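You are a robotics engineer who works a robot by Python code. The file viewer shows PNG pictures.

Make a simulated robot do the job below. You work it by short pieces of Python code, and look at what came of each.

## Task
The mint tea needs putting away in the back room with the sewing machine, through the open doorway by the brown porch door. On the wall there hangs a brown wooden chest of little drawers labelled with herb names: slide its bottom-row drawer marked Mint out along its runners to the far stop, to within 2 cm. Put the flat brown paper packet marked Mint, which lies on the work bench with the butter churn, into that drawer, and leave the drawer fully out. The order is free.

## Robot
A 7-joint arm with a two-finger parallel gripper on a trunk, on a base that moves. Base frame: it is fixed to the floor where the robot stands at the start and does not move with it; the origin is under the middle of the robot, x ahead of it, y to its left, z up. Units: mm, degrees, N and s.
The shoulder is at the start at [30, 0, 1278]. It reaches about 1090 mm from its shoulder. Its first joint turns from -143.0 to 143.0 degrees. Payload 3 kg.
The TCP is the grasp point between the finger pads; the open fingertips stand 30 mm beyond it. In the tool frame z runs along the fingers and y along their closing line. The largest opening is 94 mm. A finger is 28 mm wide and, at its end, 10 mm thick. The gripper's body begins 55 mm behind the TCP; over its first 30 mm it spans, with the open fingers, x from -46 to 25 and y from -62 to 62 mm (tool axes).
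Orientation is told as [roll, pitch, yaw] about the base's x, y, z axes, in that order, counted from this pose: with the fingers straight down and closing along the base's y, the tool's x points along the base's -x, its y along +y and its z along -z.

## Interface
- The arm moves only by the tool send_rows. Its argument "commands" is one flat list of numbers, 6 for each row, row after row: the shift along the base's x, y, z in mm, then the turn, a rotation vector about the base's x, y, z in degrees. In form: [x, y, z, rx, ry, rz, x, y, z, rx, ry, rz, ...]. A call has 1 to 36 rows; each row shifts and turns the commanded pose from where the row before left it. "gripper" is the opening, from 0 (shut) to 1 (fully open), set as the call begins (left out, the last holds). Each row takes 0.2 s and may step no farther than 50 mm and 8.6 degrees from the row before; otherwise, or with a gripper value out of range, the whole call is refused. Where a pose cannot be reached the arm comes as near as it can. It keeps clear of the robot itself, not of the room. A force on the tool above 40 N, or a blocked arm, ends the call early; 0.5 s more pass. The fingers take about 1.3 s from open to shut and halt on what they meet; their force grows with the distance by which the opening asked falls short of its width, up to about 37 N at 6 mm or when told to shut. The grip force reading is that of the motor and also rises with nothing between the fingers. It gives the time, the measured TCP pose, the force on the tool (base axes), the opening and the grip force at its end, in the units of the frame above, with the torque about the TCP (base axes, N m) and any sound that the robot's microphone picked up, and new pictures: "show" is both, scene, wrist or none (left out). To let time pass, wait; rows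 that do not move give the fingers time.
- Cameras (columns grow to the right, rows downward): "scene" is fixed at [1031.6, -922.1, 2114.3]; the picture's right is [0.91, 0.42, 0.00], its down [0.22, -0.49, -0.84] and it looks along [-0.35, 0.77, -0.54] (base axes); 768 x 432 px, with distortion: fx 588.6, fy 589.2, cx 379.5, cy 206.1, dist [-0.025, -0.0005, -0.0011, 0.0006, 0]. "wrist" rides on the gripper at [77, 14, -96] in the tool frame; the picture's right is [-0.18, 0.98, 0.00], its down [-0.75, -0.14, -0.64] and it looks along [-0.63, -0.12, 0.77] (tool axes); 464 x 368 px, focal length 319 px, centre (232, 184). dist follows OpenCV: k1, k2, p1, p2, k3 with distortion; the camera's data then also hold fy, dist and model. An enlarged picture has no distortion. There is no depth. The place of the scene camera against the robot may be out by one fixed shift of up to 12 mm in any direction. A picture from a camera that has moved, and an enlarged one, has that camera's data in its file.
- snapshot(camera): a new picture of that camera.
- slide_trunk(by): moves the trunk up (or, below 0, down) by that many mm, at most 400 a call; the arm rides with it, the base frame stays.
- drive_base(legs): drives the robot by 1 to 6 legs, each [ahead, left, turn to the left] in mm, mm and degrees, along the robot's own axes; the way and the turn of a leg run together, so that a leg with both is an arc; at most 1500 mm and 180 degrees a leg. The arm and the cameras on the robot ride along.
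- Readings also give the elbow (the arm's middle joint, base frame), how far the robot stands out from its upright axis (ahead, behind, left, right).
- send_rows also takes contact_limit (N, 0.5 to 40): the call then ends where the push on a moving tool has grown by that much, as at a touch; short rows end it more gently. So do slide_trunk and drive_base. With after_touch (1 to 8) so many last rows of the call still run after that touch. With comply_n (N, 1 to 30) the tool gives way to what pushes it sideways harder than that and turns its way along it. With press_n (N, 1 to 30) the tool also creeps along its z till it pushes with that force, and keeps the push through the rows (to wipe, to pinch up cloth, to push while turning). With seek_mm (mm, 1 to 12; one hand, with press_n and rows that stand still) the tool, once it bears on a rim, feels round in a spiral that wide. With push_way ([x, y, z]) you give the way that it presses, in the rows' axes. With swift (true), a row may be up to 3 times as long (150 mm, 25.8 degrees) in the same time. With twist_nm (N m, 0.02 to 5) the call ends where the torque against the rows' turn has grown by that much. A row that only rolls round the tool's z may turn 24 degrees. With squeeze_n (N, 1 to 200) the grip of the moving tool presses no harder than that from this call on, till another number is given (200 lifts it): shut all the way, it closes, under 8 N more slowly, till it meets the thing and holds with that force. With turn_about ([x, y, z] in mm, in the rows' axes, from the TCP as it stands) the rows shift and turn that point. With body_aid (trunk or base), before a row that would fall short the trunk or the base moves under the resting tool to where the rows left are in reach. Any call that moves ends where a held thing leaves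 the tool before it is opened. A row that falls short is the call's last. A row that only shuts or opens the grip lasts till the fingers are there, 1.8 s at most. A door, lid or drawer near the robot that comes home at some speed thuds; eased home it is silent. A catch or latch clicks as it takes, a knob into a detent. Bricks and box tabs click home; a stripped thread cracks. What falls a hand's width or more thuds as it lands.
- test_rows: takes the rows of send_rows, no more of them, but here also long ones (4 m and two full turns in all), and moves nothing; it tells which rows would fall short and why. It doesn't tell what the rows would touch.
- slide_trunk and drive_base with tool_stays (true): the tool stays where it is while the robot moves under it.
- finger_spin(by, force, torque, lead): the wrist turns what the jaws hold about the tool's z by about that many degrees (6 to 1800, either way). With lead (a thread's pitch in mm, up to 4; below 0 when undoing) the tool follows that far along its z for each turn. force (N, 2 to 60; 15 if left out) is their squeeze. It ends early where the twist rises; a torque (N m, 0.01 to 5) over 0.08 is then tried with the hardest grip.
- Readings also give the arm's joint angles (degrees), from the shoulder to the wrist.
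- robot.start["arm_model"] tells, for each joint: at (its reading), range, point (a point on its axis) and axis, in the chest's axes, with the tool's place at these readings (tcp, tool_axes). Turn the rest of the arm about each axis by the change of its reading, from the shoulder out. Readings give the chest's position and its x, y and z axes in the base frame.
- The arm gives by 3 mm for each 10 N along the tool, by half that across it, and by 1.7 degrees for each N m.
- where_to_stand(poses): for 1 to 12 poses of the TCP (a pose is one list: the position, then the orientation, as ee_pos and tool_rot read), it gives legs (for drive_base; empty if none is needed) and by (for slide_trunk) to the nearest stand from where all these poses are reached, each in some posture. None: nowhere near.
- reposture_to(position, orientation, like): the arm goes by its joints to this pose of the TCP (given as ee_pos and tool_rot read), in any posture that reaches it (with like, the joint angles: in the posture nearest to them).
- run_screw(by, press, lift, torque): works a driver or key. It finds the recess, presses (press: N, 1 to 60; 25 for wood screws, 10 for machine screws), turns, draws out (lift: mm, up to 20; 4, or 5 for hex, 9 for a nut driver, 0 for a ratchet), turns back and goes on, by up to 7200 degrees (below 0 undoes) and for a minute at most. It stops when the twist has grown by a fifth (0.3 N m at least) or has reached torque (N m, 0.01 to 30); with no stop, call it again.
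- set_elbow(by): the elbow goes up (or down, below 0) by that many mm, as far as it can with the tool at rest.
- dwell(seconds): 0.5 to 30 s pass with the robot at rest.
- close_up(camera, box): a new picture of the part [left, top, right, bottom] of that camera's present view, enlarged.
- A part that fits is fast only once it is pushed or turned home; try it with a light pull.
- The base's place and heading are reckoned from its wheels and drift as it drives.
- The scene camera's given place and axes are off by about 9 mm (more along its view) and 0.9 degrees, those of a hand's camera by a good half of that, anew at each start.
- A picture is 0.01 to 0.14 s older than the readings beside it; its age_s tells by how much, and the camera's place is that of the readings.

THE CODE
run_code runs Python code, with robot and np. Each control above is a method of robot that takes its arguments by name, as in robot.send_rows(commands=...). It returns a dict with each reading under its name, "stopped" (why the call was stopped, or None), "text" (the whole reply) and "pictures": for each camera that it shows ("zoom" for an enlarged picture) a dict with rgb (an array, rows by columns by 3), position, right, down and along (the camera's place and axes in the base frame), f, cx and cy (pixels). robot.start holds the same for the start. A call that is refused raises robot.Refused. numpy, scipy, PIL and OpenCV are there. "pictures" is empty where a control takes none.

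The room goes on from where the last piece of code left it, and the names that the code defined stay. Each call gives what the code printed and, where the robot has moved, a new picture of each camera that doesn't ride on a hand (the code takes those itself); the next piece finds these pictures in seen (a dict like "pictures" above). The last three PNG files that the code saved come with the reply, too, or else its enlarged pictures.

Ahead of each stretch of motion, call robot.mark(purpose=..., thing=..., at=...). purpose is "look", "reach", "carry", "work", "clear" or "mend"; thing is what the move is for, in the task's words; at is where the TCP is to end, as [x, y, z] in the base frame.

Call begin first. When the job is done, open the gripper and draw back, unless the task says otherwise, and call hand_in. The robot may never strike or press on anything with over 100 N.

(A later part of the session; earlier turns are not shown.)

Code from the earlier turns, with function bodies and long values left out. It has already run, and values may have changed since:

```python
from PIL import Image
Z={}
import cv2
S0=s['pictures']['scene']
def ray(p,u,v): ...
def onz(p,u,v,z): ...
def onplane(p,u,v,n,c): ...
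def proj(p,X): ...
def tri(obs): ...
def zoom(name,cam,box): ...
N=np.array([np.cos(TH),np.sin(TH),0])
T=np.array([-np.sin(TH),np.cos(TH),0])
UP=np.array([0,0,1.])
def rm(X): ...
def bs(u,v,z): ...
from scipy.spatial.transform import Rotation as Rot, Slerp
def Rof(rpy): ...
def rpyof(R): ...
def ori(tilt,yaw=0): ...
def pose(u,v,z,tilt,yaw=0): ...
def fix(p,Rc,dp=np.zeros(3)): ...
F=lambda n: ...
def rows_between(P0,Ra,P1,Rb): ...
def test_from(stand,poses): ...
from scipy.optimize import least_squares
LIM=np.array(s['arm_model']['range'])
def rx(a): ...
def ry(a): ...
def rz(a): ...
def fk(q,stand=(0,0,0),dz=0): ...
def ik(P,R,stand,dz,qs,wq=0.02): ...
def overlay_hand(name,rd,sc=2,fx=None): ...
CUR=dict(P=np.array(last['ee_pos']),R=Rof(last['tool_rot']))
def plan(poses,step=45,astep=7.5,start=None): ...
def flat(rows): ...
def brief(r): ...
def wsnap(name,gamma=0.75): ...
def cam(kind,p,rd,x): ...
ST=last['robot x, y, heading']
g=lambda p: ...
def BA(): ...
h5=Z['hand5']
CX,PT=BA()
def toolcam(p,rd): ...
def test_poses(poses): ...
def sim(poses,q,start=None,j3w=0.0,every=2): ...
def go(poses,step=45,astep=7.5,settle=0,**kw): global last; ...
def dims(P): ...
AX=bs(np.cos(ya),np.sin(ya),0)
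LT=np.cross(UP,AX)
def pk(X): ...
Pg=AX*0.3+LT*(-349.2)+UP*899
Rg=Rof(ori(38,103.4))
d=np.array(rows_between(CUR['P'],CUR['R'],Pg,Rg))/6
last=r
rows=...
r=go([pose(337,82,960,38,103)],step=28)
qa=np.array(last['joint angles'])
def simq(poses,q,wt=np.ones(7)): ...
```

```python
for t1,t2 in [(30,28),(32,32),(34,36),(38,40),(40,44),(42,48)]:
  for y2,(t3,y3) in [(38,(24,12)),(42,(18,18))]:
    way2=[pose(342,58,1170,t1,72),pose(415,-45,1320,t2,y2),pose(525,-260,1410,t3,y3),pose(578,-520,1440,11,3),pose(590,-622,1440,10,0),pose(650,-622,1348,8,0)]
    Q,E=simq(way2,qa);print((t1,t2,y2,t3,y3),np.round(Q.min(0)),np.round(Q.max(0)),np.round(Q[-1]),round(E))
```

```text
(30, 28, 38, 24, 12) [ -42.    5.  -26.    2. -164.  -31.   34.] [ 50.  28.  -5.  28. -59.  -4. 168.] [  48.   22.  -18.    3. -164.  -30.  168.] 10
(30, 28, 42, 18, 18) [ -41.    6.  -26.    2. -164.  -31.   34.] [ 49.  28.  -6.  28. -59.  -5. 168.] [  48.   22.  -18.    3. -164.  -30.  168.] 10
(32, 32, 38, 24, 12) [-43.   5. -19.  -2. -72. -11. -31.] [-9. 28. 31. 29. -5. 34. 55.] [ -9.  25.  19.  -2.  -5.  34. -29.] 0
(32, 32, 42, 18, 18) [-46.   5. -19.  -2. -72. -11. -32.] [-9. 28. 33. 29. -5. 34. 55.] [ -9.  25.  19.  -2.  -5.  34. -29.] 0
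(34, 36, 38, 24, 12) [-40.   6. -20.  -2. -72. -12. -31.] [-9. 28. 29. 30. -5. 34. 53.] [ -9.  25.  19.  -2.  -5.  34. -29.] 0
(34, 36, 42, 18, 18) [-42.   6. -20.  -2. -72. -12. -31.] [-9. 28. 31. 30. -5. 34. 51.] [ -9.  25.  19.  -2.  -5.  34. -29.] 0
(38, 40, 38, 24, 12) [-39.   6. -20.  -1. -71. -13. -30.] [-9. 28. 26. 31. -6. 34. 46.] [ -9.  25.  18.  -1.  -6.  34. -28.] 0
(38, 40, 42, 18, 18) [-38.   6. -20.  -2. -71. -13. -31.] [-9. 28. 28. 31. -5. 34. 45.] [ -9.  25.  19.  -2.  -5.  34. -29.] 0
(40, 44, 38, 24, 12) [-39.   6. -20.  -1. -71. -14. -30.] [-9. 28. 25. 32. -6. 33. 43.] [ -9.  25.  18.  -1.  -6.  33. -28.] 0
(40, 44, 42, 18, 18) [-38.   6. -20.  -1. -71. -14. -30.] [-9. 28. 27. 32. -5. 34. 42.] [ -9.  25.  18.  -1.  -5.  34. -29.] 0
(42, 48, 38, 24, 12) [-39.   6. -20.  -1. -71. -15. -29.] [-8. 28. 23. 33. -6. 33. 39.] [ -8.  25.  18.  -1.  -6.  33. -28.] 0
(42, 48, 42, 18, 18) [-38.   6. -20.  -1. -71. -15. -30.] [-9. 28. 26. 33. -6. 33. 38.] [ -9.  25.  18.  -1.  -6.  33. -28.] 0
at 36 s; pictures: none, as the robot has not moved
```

```python
way2=[pose(342,58,1170,38,72),pose(418,-45,1320,40,38),pose(528,-260,1410,27,12),pose(590,-510,1440,16,2),pose(618,-622,1436,14,-0.3)]
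ins=[pose(652,-622,1400,9,-0.3),pose(661,-622,1378,6,-0.3),pose(661,-622,1349,5,-0.3)]
Q,E=simq(way2+ins,qa);print(np.round(Q[-7:],1),E)
print(test_poses(way2+ins))
q,st=sim(way2,qa,every=3)
def pkpts(p):
    u,v,z=rm(p[:3]);ph=np.radians(38+p[4])
    return {n:(round(u+a*np.cos(ph)+h*np.sin(ph)),round(z-a*np.sin(ph)+h*np.cos(ph))) for n,(a,h) in dict(nb=(-7,-32.8),fb=(77,-32.8),ft=(77,-19.8)).items()}
for p in way2[-1:]+ins:print(pkpts(p))
```

```text
[[-27.4  10.1  26.1  11.1 -40.6  25.1  -8.7]
 [-26.   12.5  26.3   7.8 -34.7  27.1 -18. ]
 [-21.2  15.9  24.9   4.2 -25.1  29.5 -26.5]
 [-16.2  19.   22.5   1.4 -16.9  31.9 -29.2]
 [ -5.2  24.   15.8  -2.5  -5.5  35.6 -27. ]
 [  5.7  26.9   8.9  -4.9  -0.7  37.7 -22.8]
 [  4.   26.7   9.9  -3.5  -1.5  36.3 -23.4]] 0.010505952484864443
every row is in reach
0 [337.  82. 984.] [-17.  28. -19.  19. -70. -11.  32.] 0 churn 103
3 [ 340.   68. 1118.] [-30.  19. -18.  27. -46. -13.  35.] 0 churn 144
6 [ 359.   33. 1231.] [-39.  12. -11.  31. -39. -10.  43.] 0 churn 135
9 [ 418.  -44. 1320.] [-36.   8.  -7.  31. -35.  -4.  46.] 0 churn 137
12 [ 477. -145. 1375.] [-30.   6.   7.  29. -43.   5.  37.] 0 churn 186
15 [ 529. -263. 1411.] [-26.   6.  15.  25. -45.  13.  28.] 0 churn 250
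18 [ 562. -387. 1431.] [-25.   7.  22.  19. -46.  19.  12.] 0 churn 343
21 [ 592. -516. 1440.] [-27.  10.  26.  11. -40.  25. -10.] 0 churn 451
24 [ 618. -622. 1436.] [-17.  19.  23.   2. -18.  32. -29.] 0 churn 542
{'nb': (598, 1409), 'fb': (675, 1375), 'ft': (680, 1387)}
{'nb': (630, 1375), 'fb': (703, 1334), 'ft': (710, 1345)}
{'nb': (638, 1354), 'fb': (709, 1309), 'ft': (716, 1320)}
{'nb': (637, 1325), 'fb': (708, 1280), 'ft': (715, 1290)}
at 36 s; pictures: scene
```

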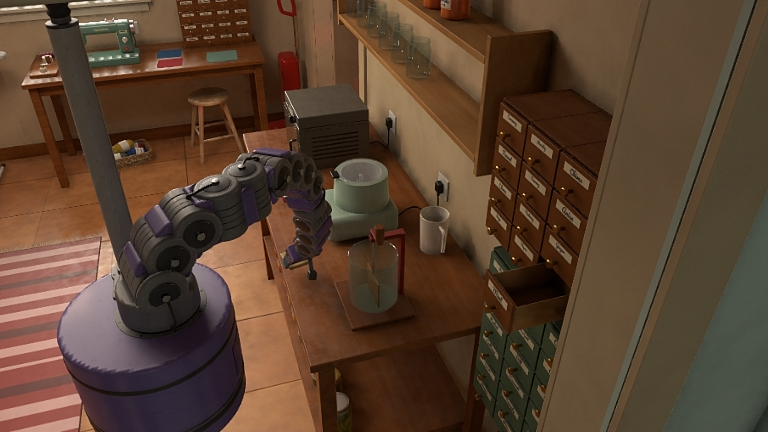

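```python
way2=[pose(342,58,1170,38,72),pose(418,-45,1320,40,38),pose(528,-260,1415,27,12),pose(590,-510,1450,16,2),pose(618,-622,1443,14,-0.3)]
robot.mark(purpose='carry',thing='paper packet marked Mint',at=way2[-1][:3])
r=go(way2,step=42,astep=6.5,settle=2);print(r['text'])
```

```text
stopped None | room [ 618.21 -621.73 1444.8 ] rot [0.1, -14.2, 42.5] F(room) [-0.38  0.62 -1.3 ] gap 67.8 grip 18.6 q [-15.4, 17.6, 21.9, 2.7, -18.8, 31.2, -28.2]
time_s: 43.2
ee_pos: [875.9, -39.2, 1444.8]
tool_rot: [0.1, -14.2, 42.5]
force: [-0.7, 0.2, -1.3]
mean force: [0.2, -0.17, -0.15]
torque: [-0.04, 0.0, -0.02]
finger_gap: 67.8
grip_force: 18.6
joint angles: [-15.4, 17.6, 21.9, 2.7, -18.8, 31.2, -28.2]
elbow: [609.6, -137.8, 1664.0]
joints allow a turn about the tool's z of: [200.0, -150.0]
trunk travel left (down, up): [-369.0, 21.0]
robot x, y, heading: [229.8, -330.8, 43.1]
stands out: [700.0, 297.0, 265.0, 291.0]
chest position: [234.1, -327.7, 1361.5]
chest axes: [[0.7325, 0.6807, -0.0028], [-0.6807, 0.7325, 0.0005], [0.0024, 0.0016, 1.0]]
at 43 s; pictures: scene
```

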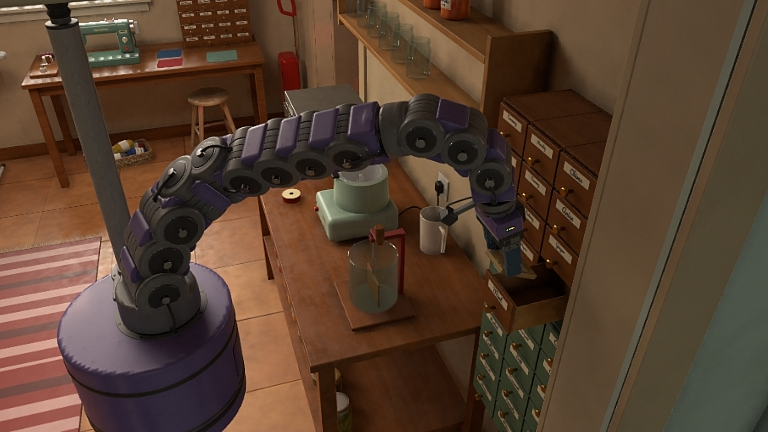

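```python
RD11=last;w11=wsnap('w11',0.7)
zoom('hand11','scene',[460,215,590,340]);overlay_hand('hand11',last,fx=lambda n:cam('s',Z[n],None,CX))
```

```text
-1 -14 33.9 [363.53 189.08]
-1 -14 43.9 [372.87 200.55]
-1 14 33.9 [316.48 209.05]
-1 14 43.9 [325.49 220.7 ]
1 -14 33.9 [303.67 115.49]
1 -14 43.9 [295.31 105.22]
1 14 33.9 [258.67 134.31]
1 14 43.9 [250.6  123.88]
at 43 s; pictures: w11.png, hand11.png
```

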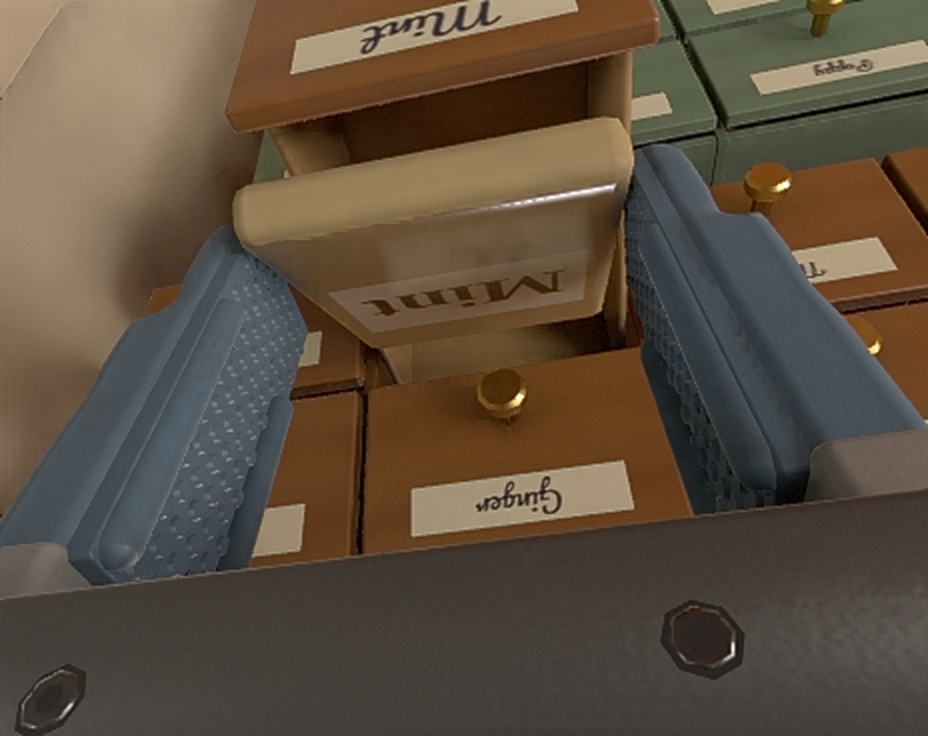

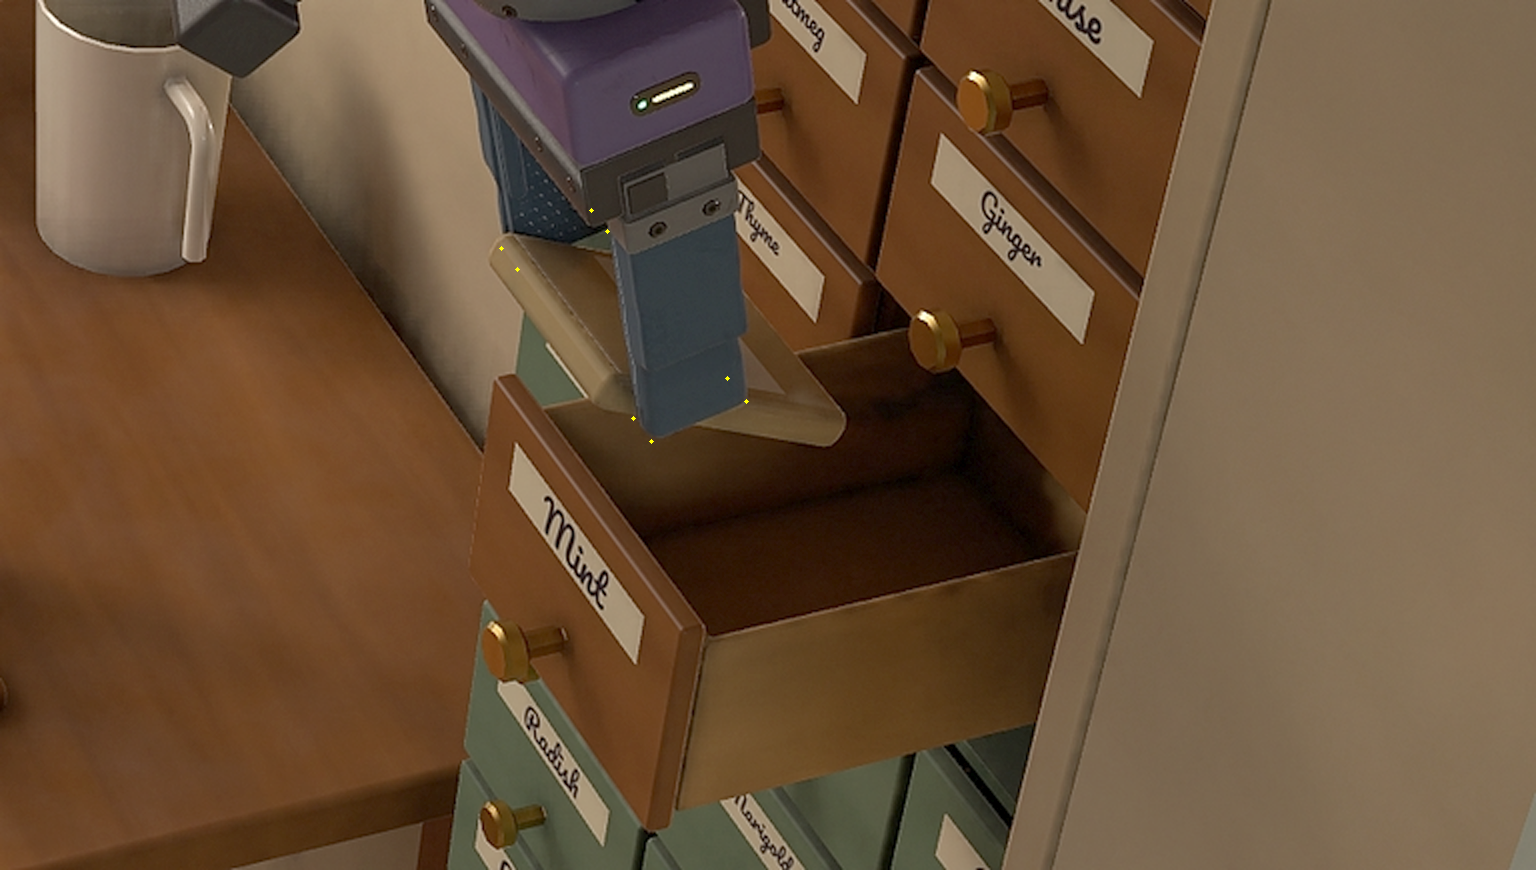

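```python
cw=cam('w',w11,RD11,CX)
print(w11['position'],np.array(last['ee_pos'])+Rof(last['tool_rot'])@[77,14,-96])
print('ginger',2*proj(cw,PT['ginger']),rm(onplane(cw,501/2,386/2,N,726)))
print('panel back edge',[rm(onz(cw,a/2,b_/2,1354)) for a,b_ in [(234,133),(657,42)]])
print('panel front edge',[rm(onz(cw,a/2,b_/2,1354)) for a,b_ in [(225,110),(659,16)]])
for z in (1340,1344):print('walls',[rm(onz(cw,a/2,b_/2,z)) for a,b_ in [(269,130),(396,382),(633,52),(627,345)]])
print('floor',[rm(onplane(cw,a/2,b_/2,T,v)) for a,b_,v in [(345,150,-672),(588,100,-572)]])
c11=cam('s',Z['hand11'],None,CX)
print('label now',rm(onz(c11,516/2,442/2,1343.75)),rm(PT['o_labTL']))
print('packet ends',[rm(onplane(c11,a/2,b_/2,T,-656)) for a,b_ in [(598,400),(832,446),(847,420)]],pkpts(last['ee_pos']+last['tool_rot']))
```

```text
[ 795.1  -94.4 1518.6] [ 794.15  -95.35 1519.  ]
ginger [504.71 386.89] [ 726.   -623.24 1383.56]
panel back edge [array([ 628.68, -680.75, 1354.  ]), array([ 627.57, -567.73, 1354.  ])]
panel front edge [array([ 621.86, -679.83, 1354.  ]), array([ 621.15, -567.64, 1354.  ])]
walls [array([ 638.23, -676.85, 1340.  ]), array([ 774.99, -675.91, 1340.  ]), array([ 637.17, -570.48, 1340.  ]), array([ 773.4 , -568.95, 1340.  ])]
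walls [array([ 635.84, -675.24, 1344.  ]), array([ 769.38, -674.32, 1344.  ]), array([ 634.81, -571.37, 1344.  ]), array([ 767.82, -569.88, 1344.  ])]
floor [array([ 683.45, -672.  , 1289.22]), array([ 698.42, -572.  , 1265.3 ])]
label now [ 621.26 -583.9  1343.75] [ 621.33 -584.82 1343.75]
packet ends [array([ 600.12, -656.  , 1421.87]), array([ 675.95, -656.  , 1386.19]), array([ 679.22, -656.  , 1394.58])] {'nb': (599, 1418), 'fb': (675, 1384), 'ft': (681, 1396)}
at 43 s; pictures: none, as the robot has not moved
```

```python
ins=[pose(652,-623,1403,9,-0.3),pose(661,-623,1381,6,-0.3),pose(661,-623,1362,5,-0.3)]
robot.mark(purpose='carry',thing='paper packet marked Mint',at=pose(661,-623,1348,5)[:3])
r=go(ins,step=14,astep=3)
if r is not None and not r['stopped'] and 'out of reach' not in r['text'] and abs(rm(r['ee_pos'])[1]+623)<2.5:
    r=go([pose(661,-623,1348,5,-0.3)],step=3,contact_limit=2.5,settle=1)
```

```text
stopped None | room [ 660.61 -625.26 1362.5 ] rot [0.2, -5.2, 42.5] F(room) [ 0.15 -0.14 -1.5 ] gap 67.8 grip 18.2 q [11.6, 24.2, 5.0, -0.3, -0.9, 34.4, -21.0]
time_s: 46.9
ee_pos: [907.8, -13.1, 1352.5]
tool_rot: [0.2, -5.2, 42.5]
force: [0.1, 0.9, -0.7]
torque: [0.02, -0.02, 0.01]
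finger_gap: 67.8
grip_force: 18.7
joint angles: [11.4, 23.8, 5.1, 1.0, -1.2, 33.2, -21.1]
elbow: [677.8, -112.6, 1591.2]
joints allow a turn about the tool's z of: [190.0, -160.0]
trunk travel left (down, up): [-369.0, 21.0]
robot x, y, heading: [229.8, -330.8, 43.1]
stands out: [761.0, 297.0, 265.0, 290.0]
chest position: [235.1, -327.7, 1361.9]
chest axes: [[0.7325, 0.6808, -0.0031], [-0.6808, 0.7325, 0.0008], [0.0028, 0.0015, 1.0]]
stopped in row 6: the force on the tool changed by as much as was asked; the commanded pose now lies on the row's line, as far along as the tool got
stopped stopped in row 6: the force on the tool changed by as much as was asked; the commanded pose now lies on the row's line, as far along as the tool got | room [ 659.36 -624.11 1352.5 ] rot [0.2, -5.2, 42.5] F(room) [ 0.68  0.59 -0.7 ] gap 67.8 grip 18.7 q [11.4, 23.8, 5.1, 1.0, -1.2, 33.2, -21.1]
at 47 s; pictures: scene
```

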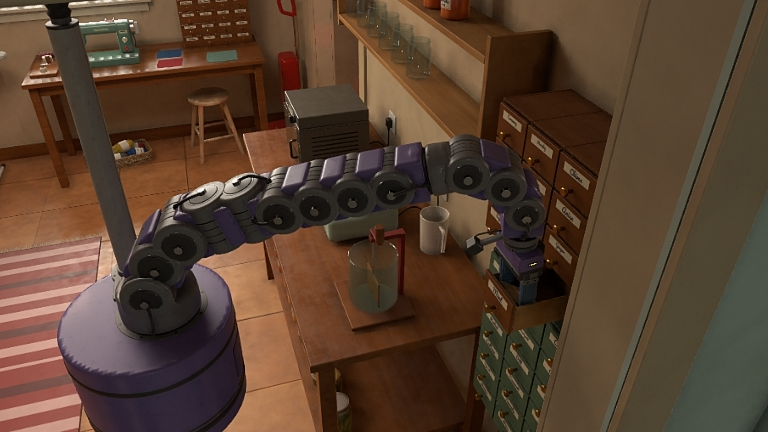

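```python
RD12=last;w12=wsnap('w12',0.6)
zoom('hand12','scene',[480,245,580,335]);overlay_hand('hand12',last,fx=lambda n:cam('s',Z[n],None,CX))
```

```text
-1 -14 33.9 [385.07 286.  ]
-1 -14 43.9 [397.69 302.27]
-1 14 33.9 [323.14 305.17]
-1 14 43.9 [335.39 321.66]
1 -14 33.9 [303.89 181.35]
1 -14 43.9 [292.53 166.7 ]
1 14 33.9 [244.36 199.16]
1 14 43.9 [233.34 184.33]
at 47 s; pictures: w12.png, hand12.png
```

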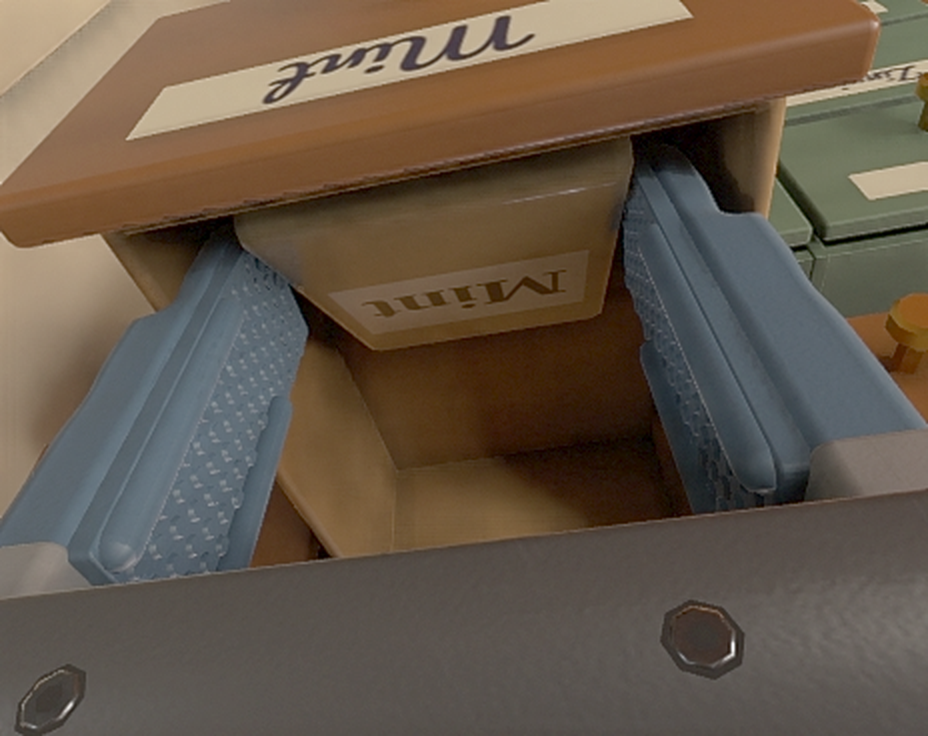

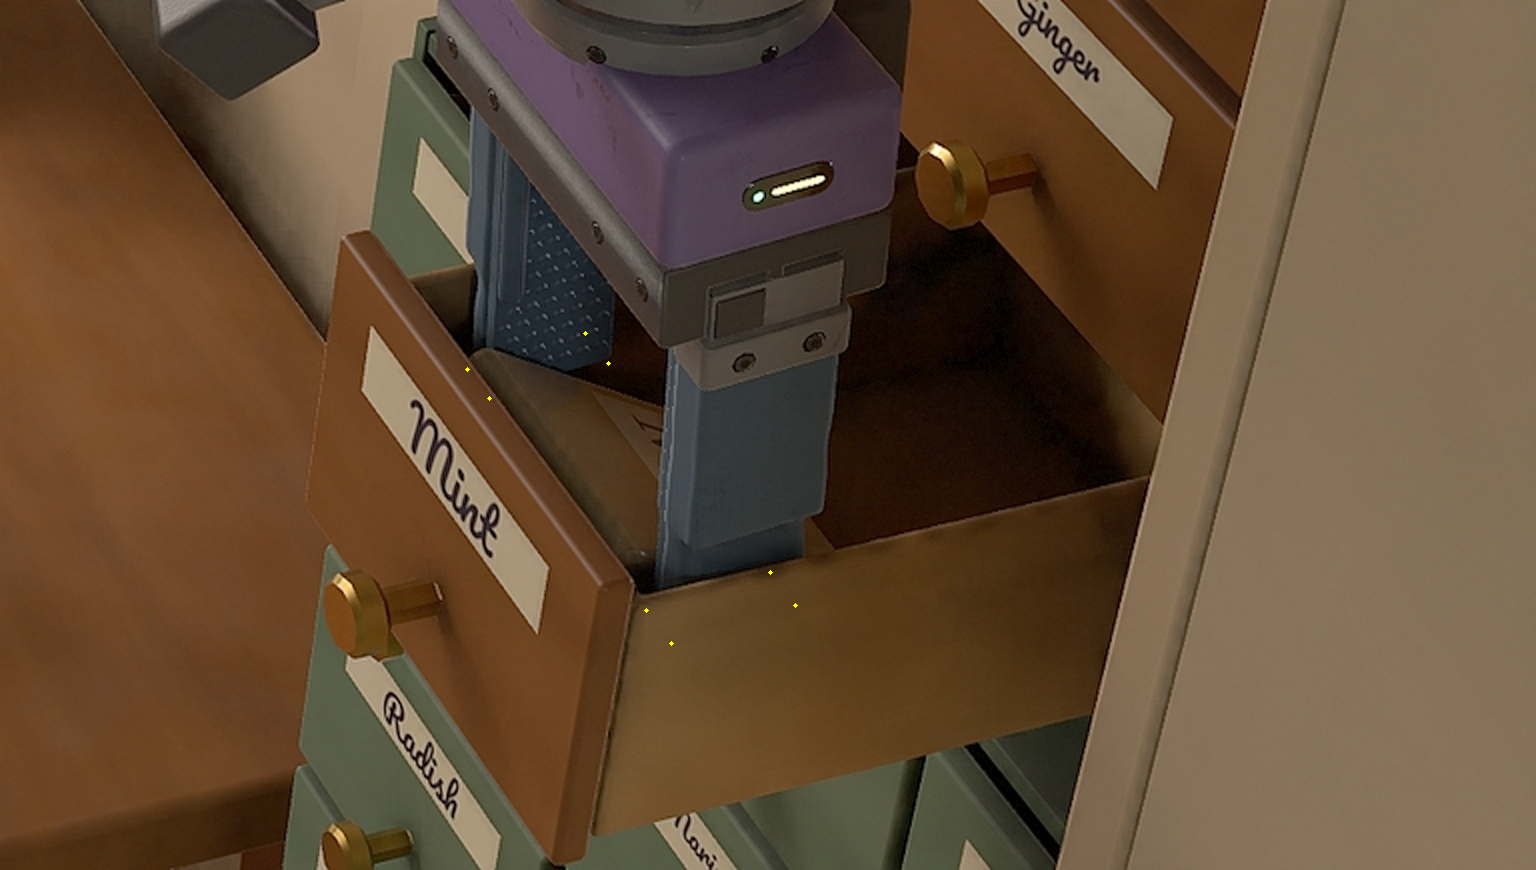

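```python
out=[pose(659,-623,1380,7,-0.3),pose(640,-623,1415,12,-0.3),pose(530,-615,1470,16,0)]
robot.mark(purpose='clear',thing='paper packet marked Mint',at=out[-1][:3])
r=robot.send_rows(commands=[0]*6,gripper=0.79);last=r;brief(r);print(r['text'])
```

```text
stopped None | room [ 661.13 -624.11 1353.4 ] rot [0.2, -5.2, 42.5] F(room) [ 1.57 -0.36  0.1 ] gap 73.7 grip 0.0 q [11.5, 24.0, 5.1, 0.7, -1.1, 33.4, -21.1]
time_s: 47.7
ee_pos: [909.1, -11.9, 1353.4]
tool_rot: [0.2, -5.2, 42.5]
force: [1.4, 0.8, 0.1]
mean force: [-0.28, 0.11, 0.18]
torque: [0.01, 0.01, 0.0]
finger_gap: 73.7
grip_force: 0.0
joint angles: [11.5, 24.0, 5.1, 0.7, -1.1, 33.4, -21.1]
elbow: [676.4, -113.3, 1590.3]
joints allow a turn about the tool's z of: [190.0, -160.0]
trunk travel left (down, up): [-369.0, 21.0]
robot x, y, heading: [229.9, -330.8, 43.1]
stands out: [762.0, 297.0, 265.0, 290.0]
chest position: [235.1, -327.4, 1361.9]
chest axes: [[0.7325, 0.6808, -0.0032], [-0.6808, 0.7325, 0.0007], [0.0028, 0.0017, 1.0]]
at 48 s; pictures: scene
```

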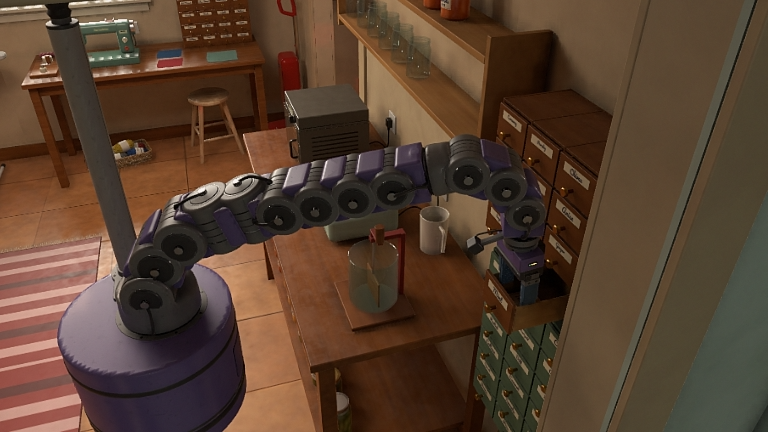

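```python
w13=wsnap('w13',0.6)
```

```text
at 48 s; pictures: w13.png
```

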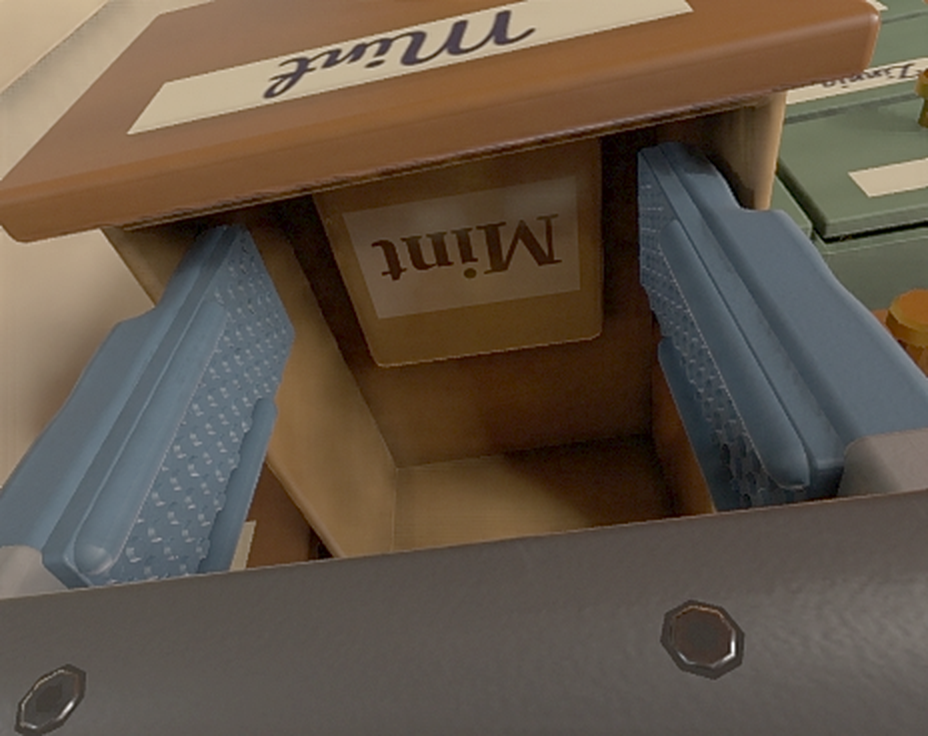

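```python
CUR.update(P=np.array(last['ee_pos']),R=Rof(last['tool_rot']))
r=go([pose(658,-623.5,1402,10,-0.2)],step=20)
if r is not None and not r['stopped'] and r['ee_pos'][2]>1395:
    r=go([out[-1]],step=40,gripper=1.0,settle=1)
```

```text
stopped None | room [ 658.71 -623.78 1401.5 ] rot [0.0, -9.7, 42.2] F(room) [ 0.07  0.07 -0.2 ] gap 73.7 grip 0.1 q [11.2, 21.5, 5.5, 2.5, -1.3, 31.9, -21.0]
stopped None | room [ 530.06 -614.03 1469.1 ] rot [-0.3, -15.8, 42.3] F(room) [-0.45  0.55 -0.2 ] gap 93.8 grip 0.0 q [15.0, 9.6, 7.0, 16.7, -6.9, 22.9, -21.1]
at 50 s; pictures: scene
```

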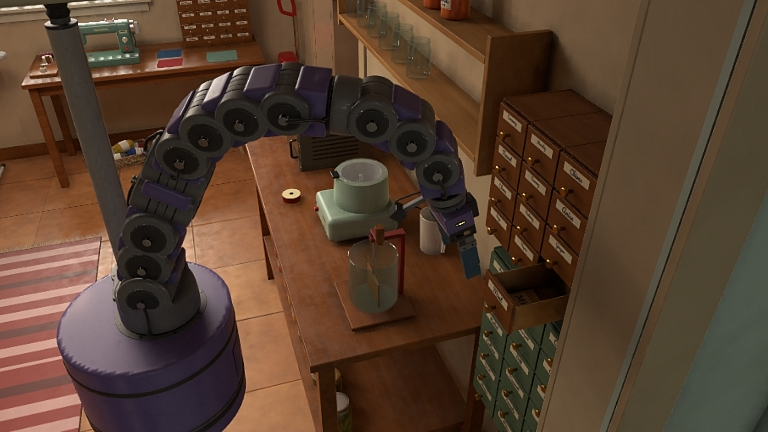

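```python
wsnap('w14',0.65)
p=zoom('final','scene',[470,255,580,340]);Image.fromarray((255*(p['rgb']/255.)**0.65).astype(np.uint8)).resize((1536,870),Image.LANCZOS).save('final.png')
tpl=g(h5)[120:235,195:290];res=cv2.matchTemplate(g(p),tpl,cv2.TM_CCOEFF_NORMED);print('label shift since the stop (px, ~0.35 mm each)',np.array(cv2.minMaxLoc(res)[3])-[195,120],res.max())
Sf=robot.snapshot(camera='scene')['pictures']['scene']
Image.fromarray(np.vstack([S0['rgb'],Sf['rgb']])).save('cmp.png')
```

```text
label shift since the stop (px, ~0.35 mm each) [1 0] 0.9791394
at 50 s; pictures: w14.png, final.png, cmp.png
```

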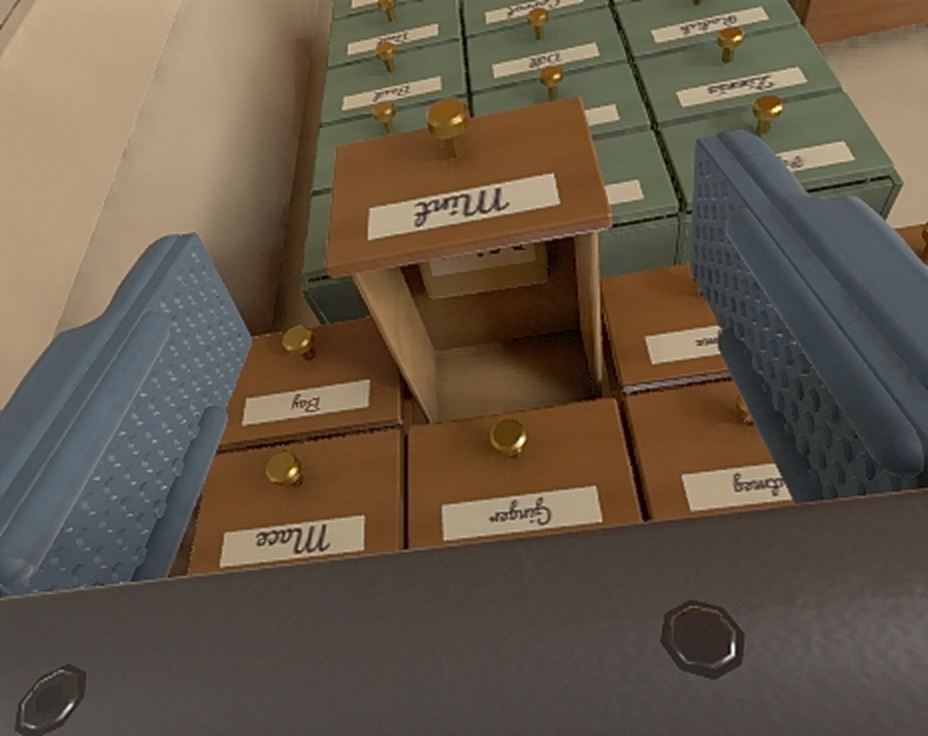

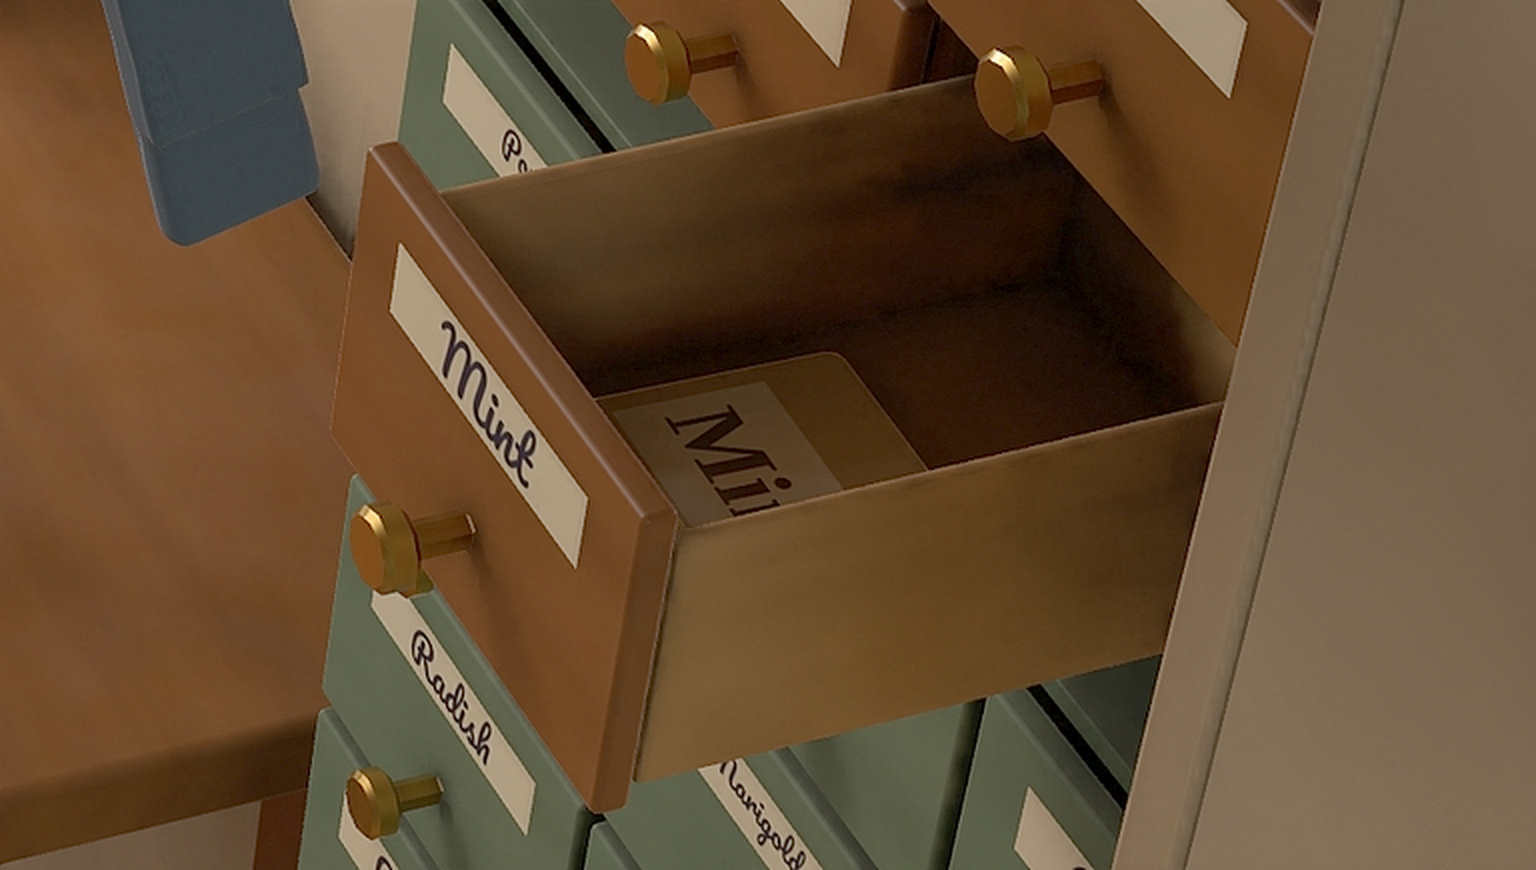

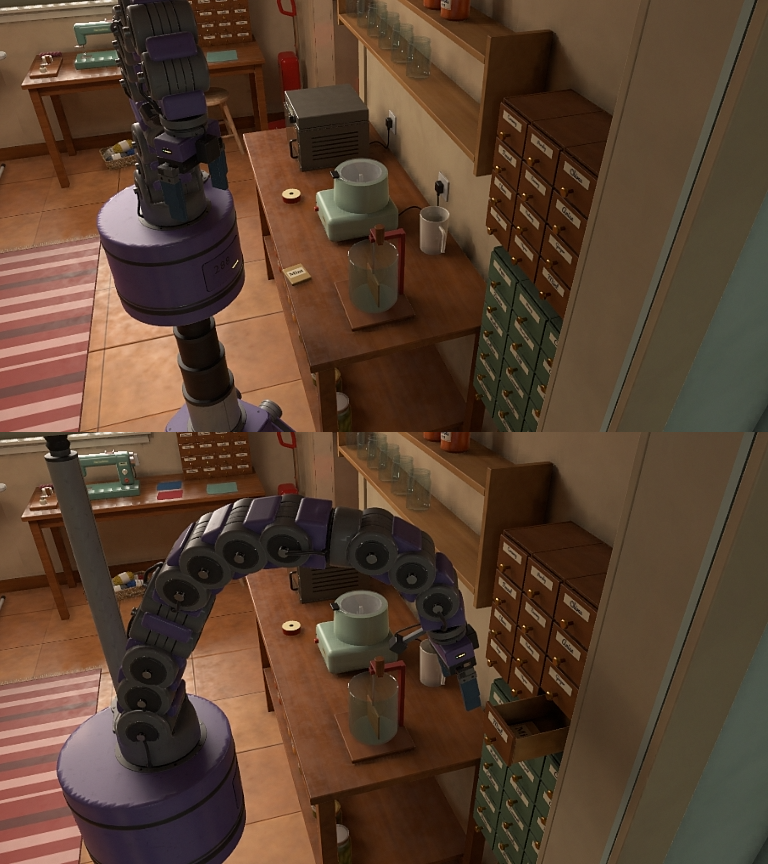

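Request:
hand_in()

```text
Handed in.
```

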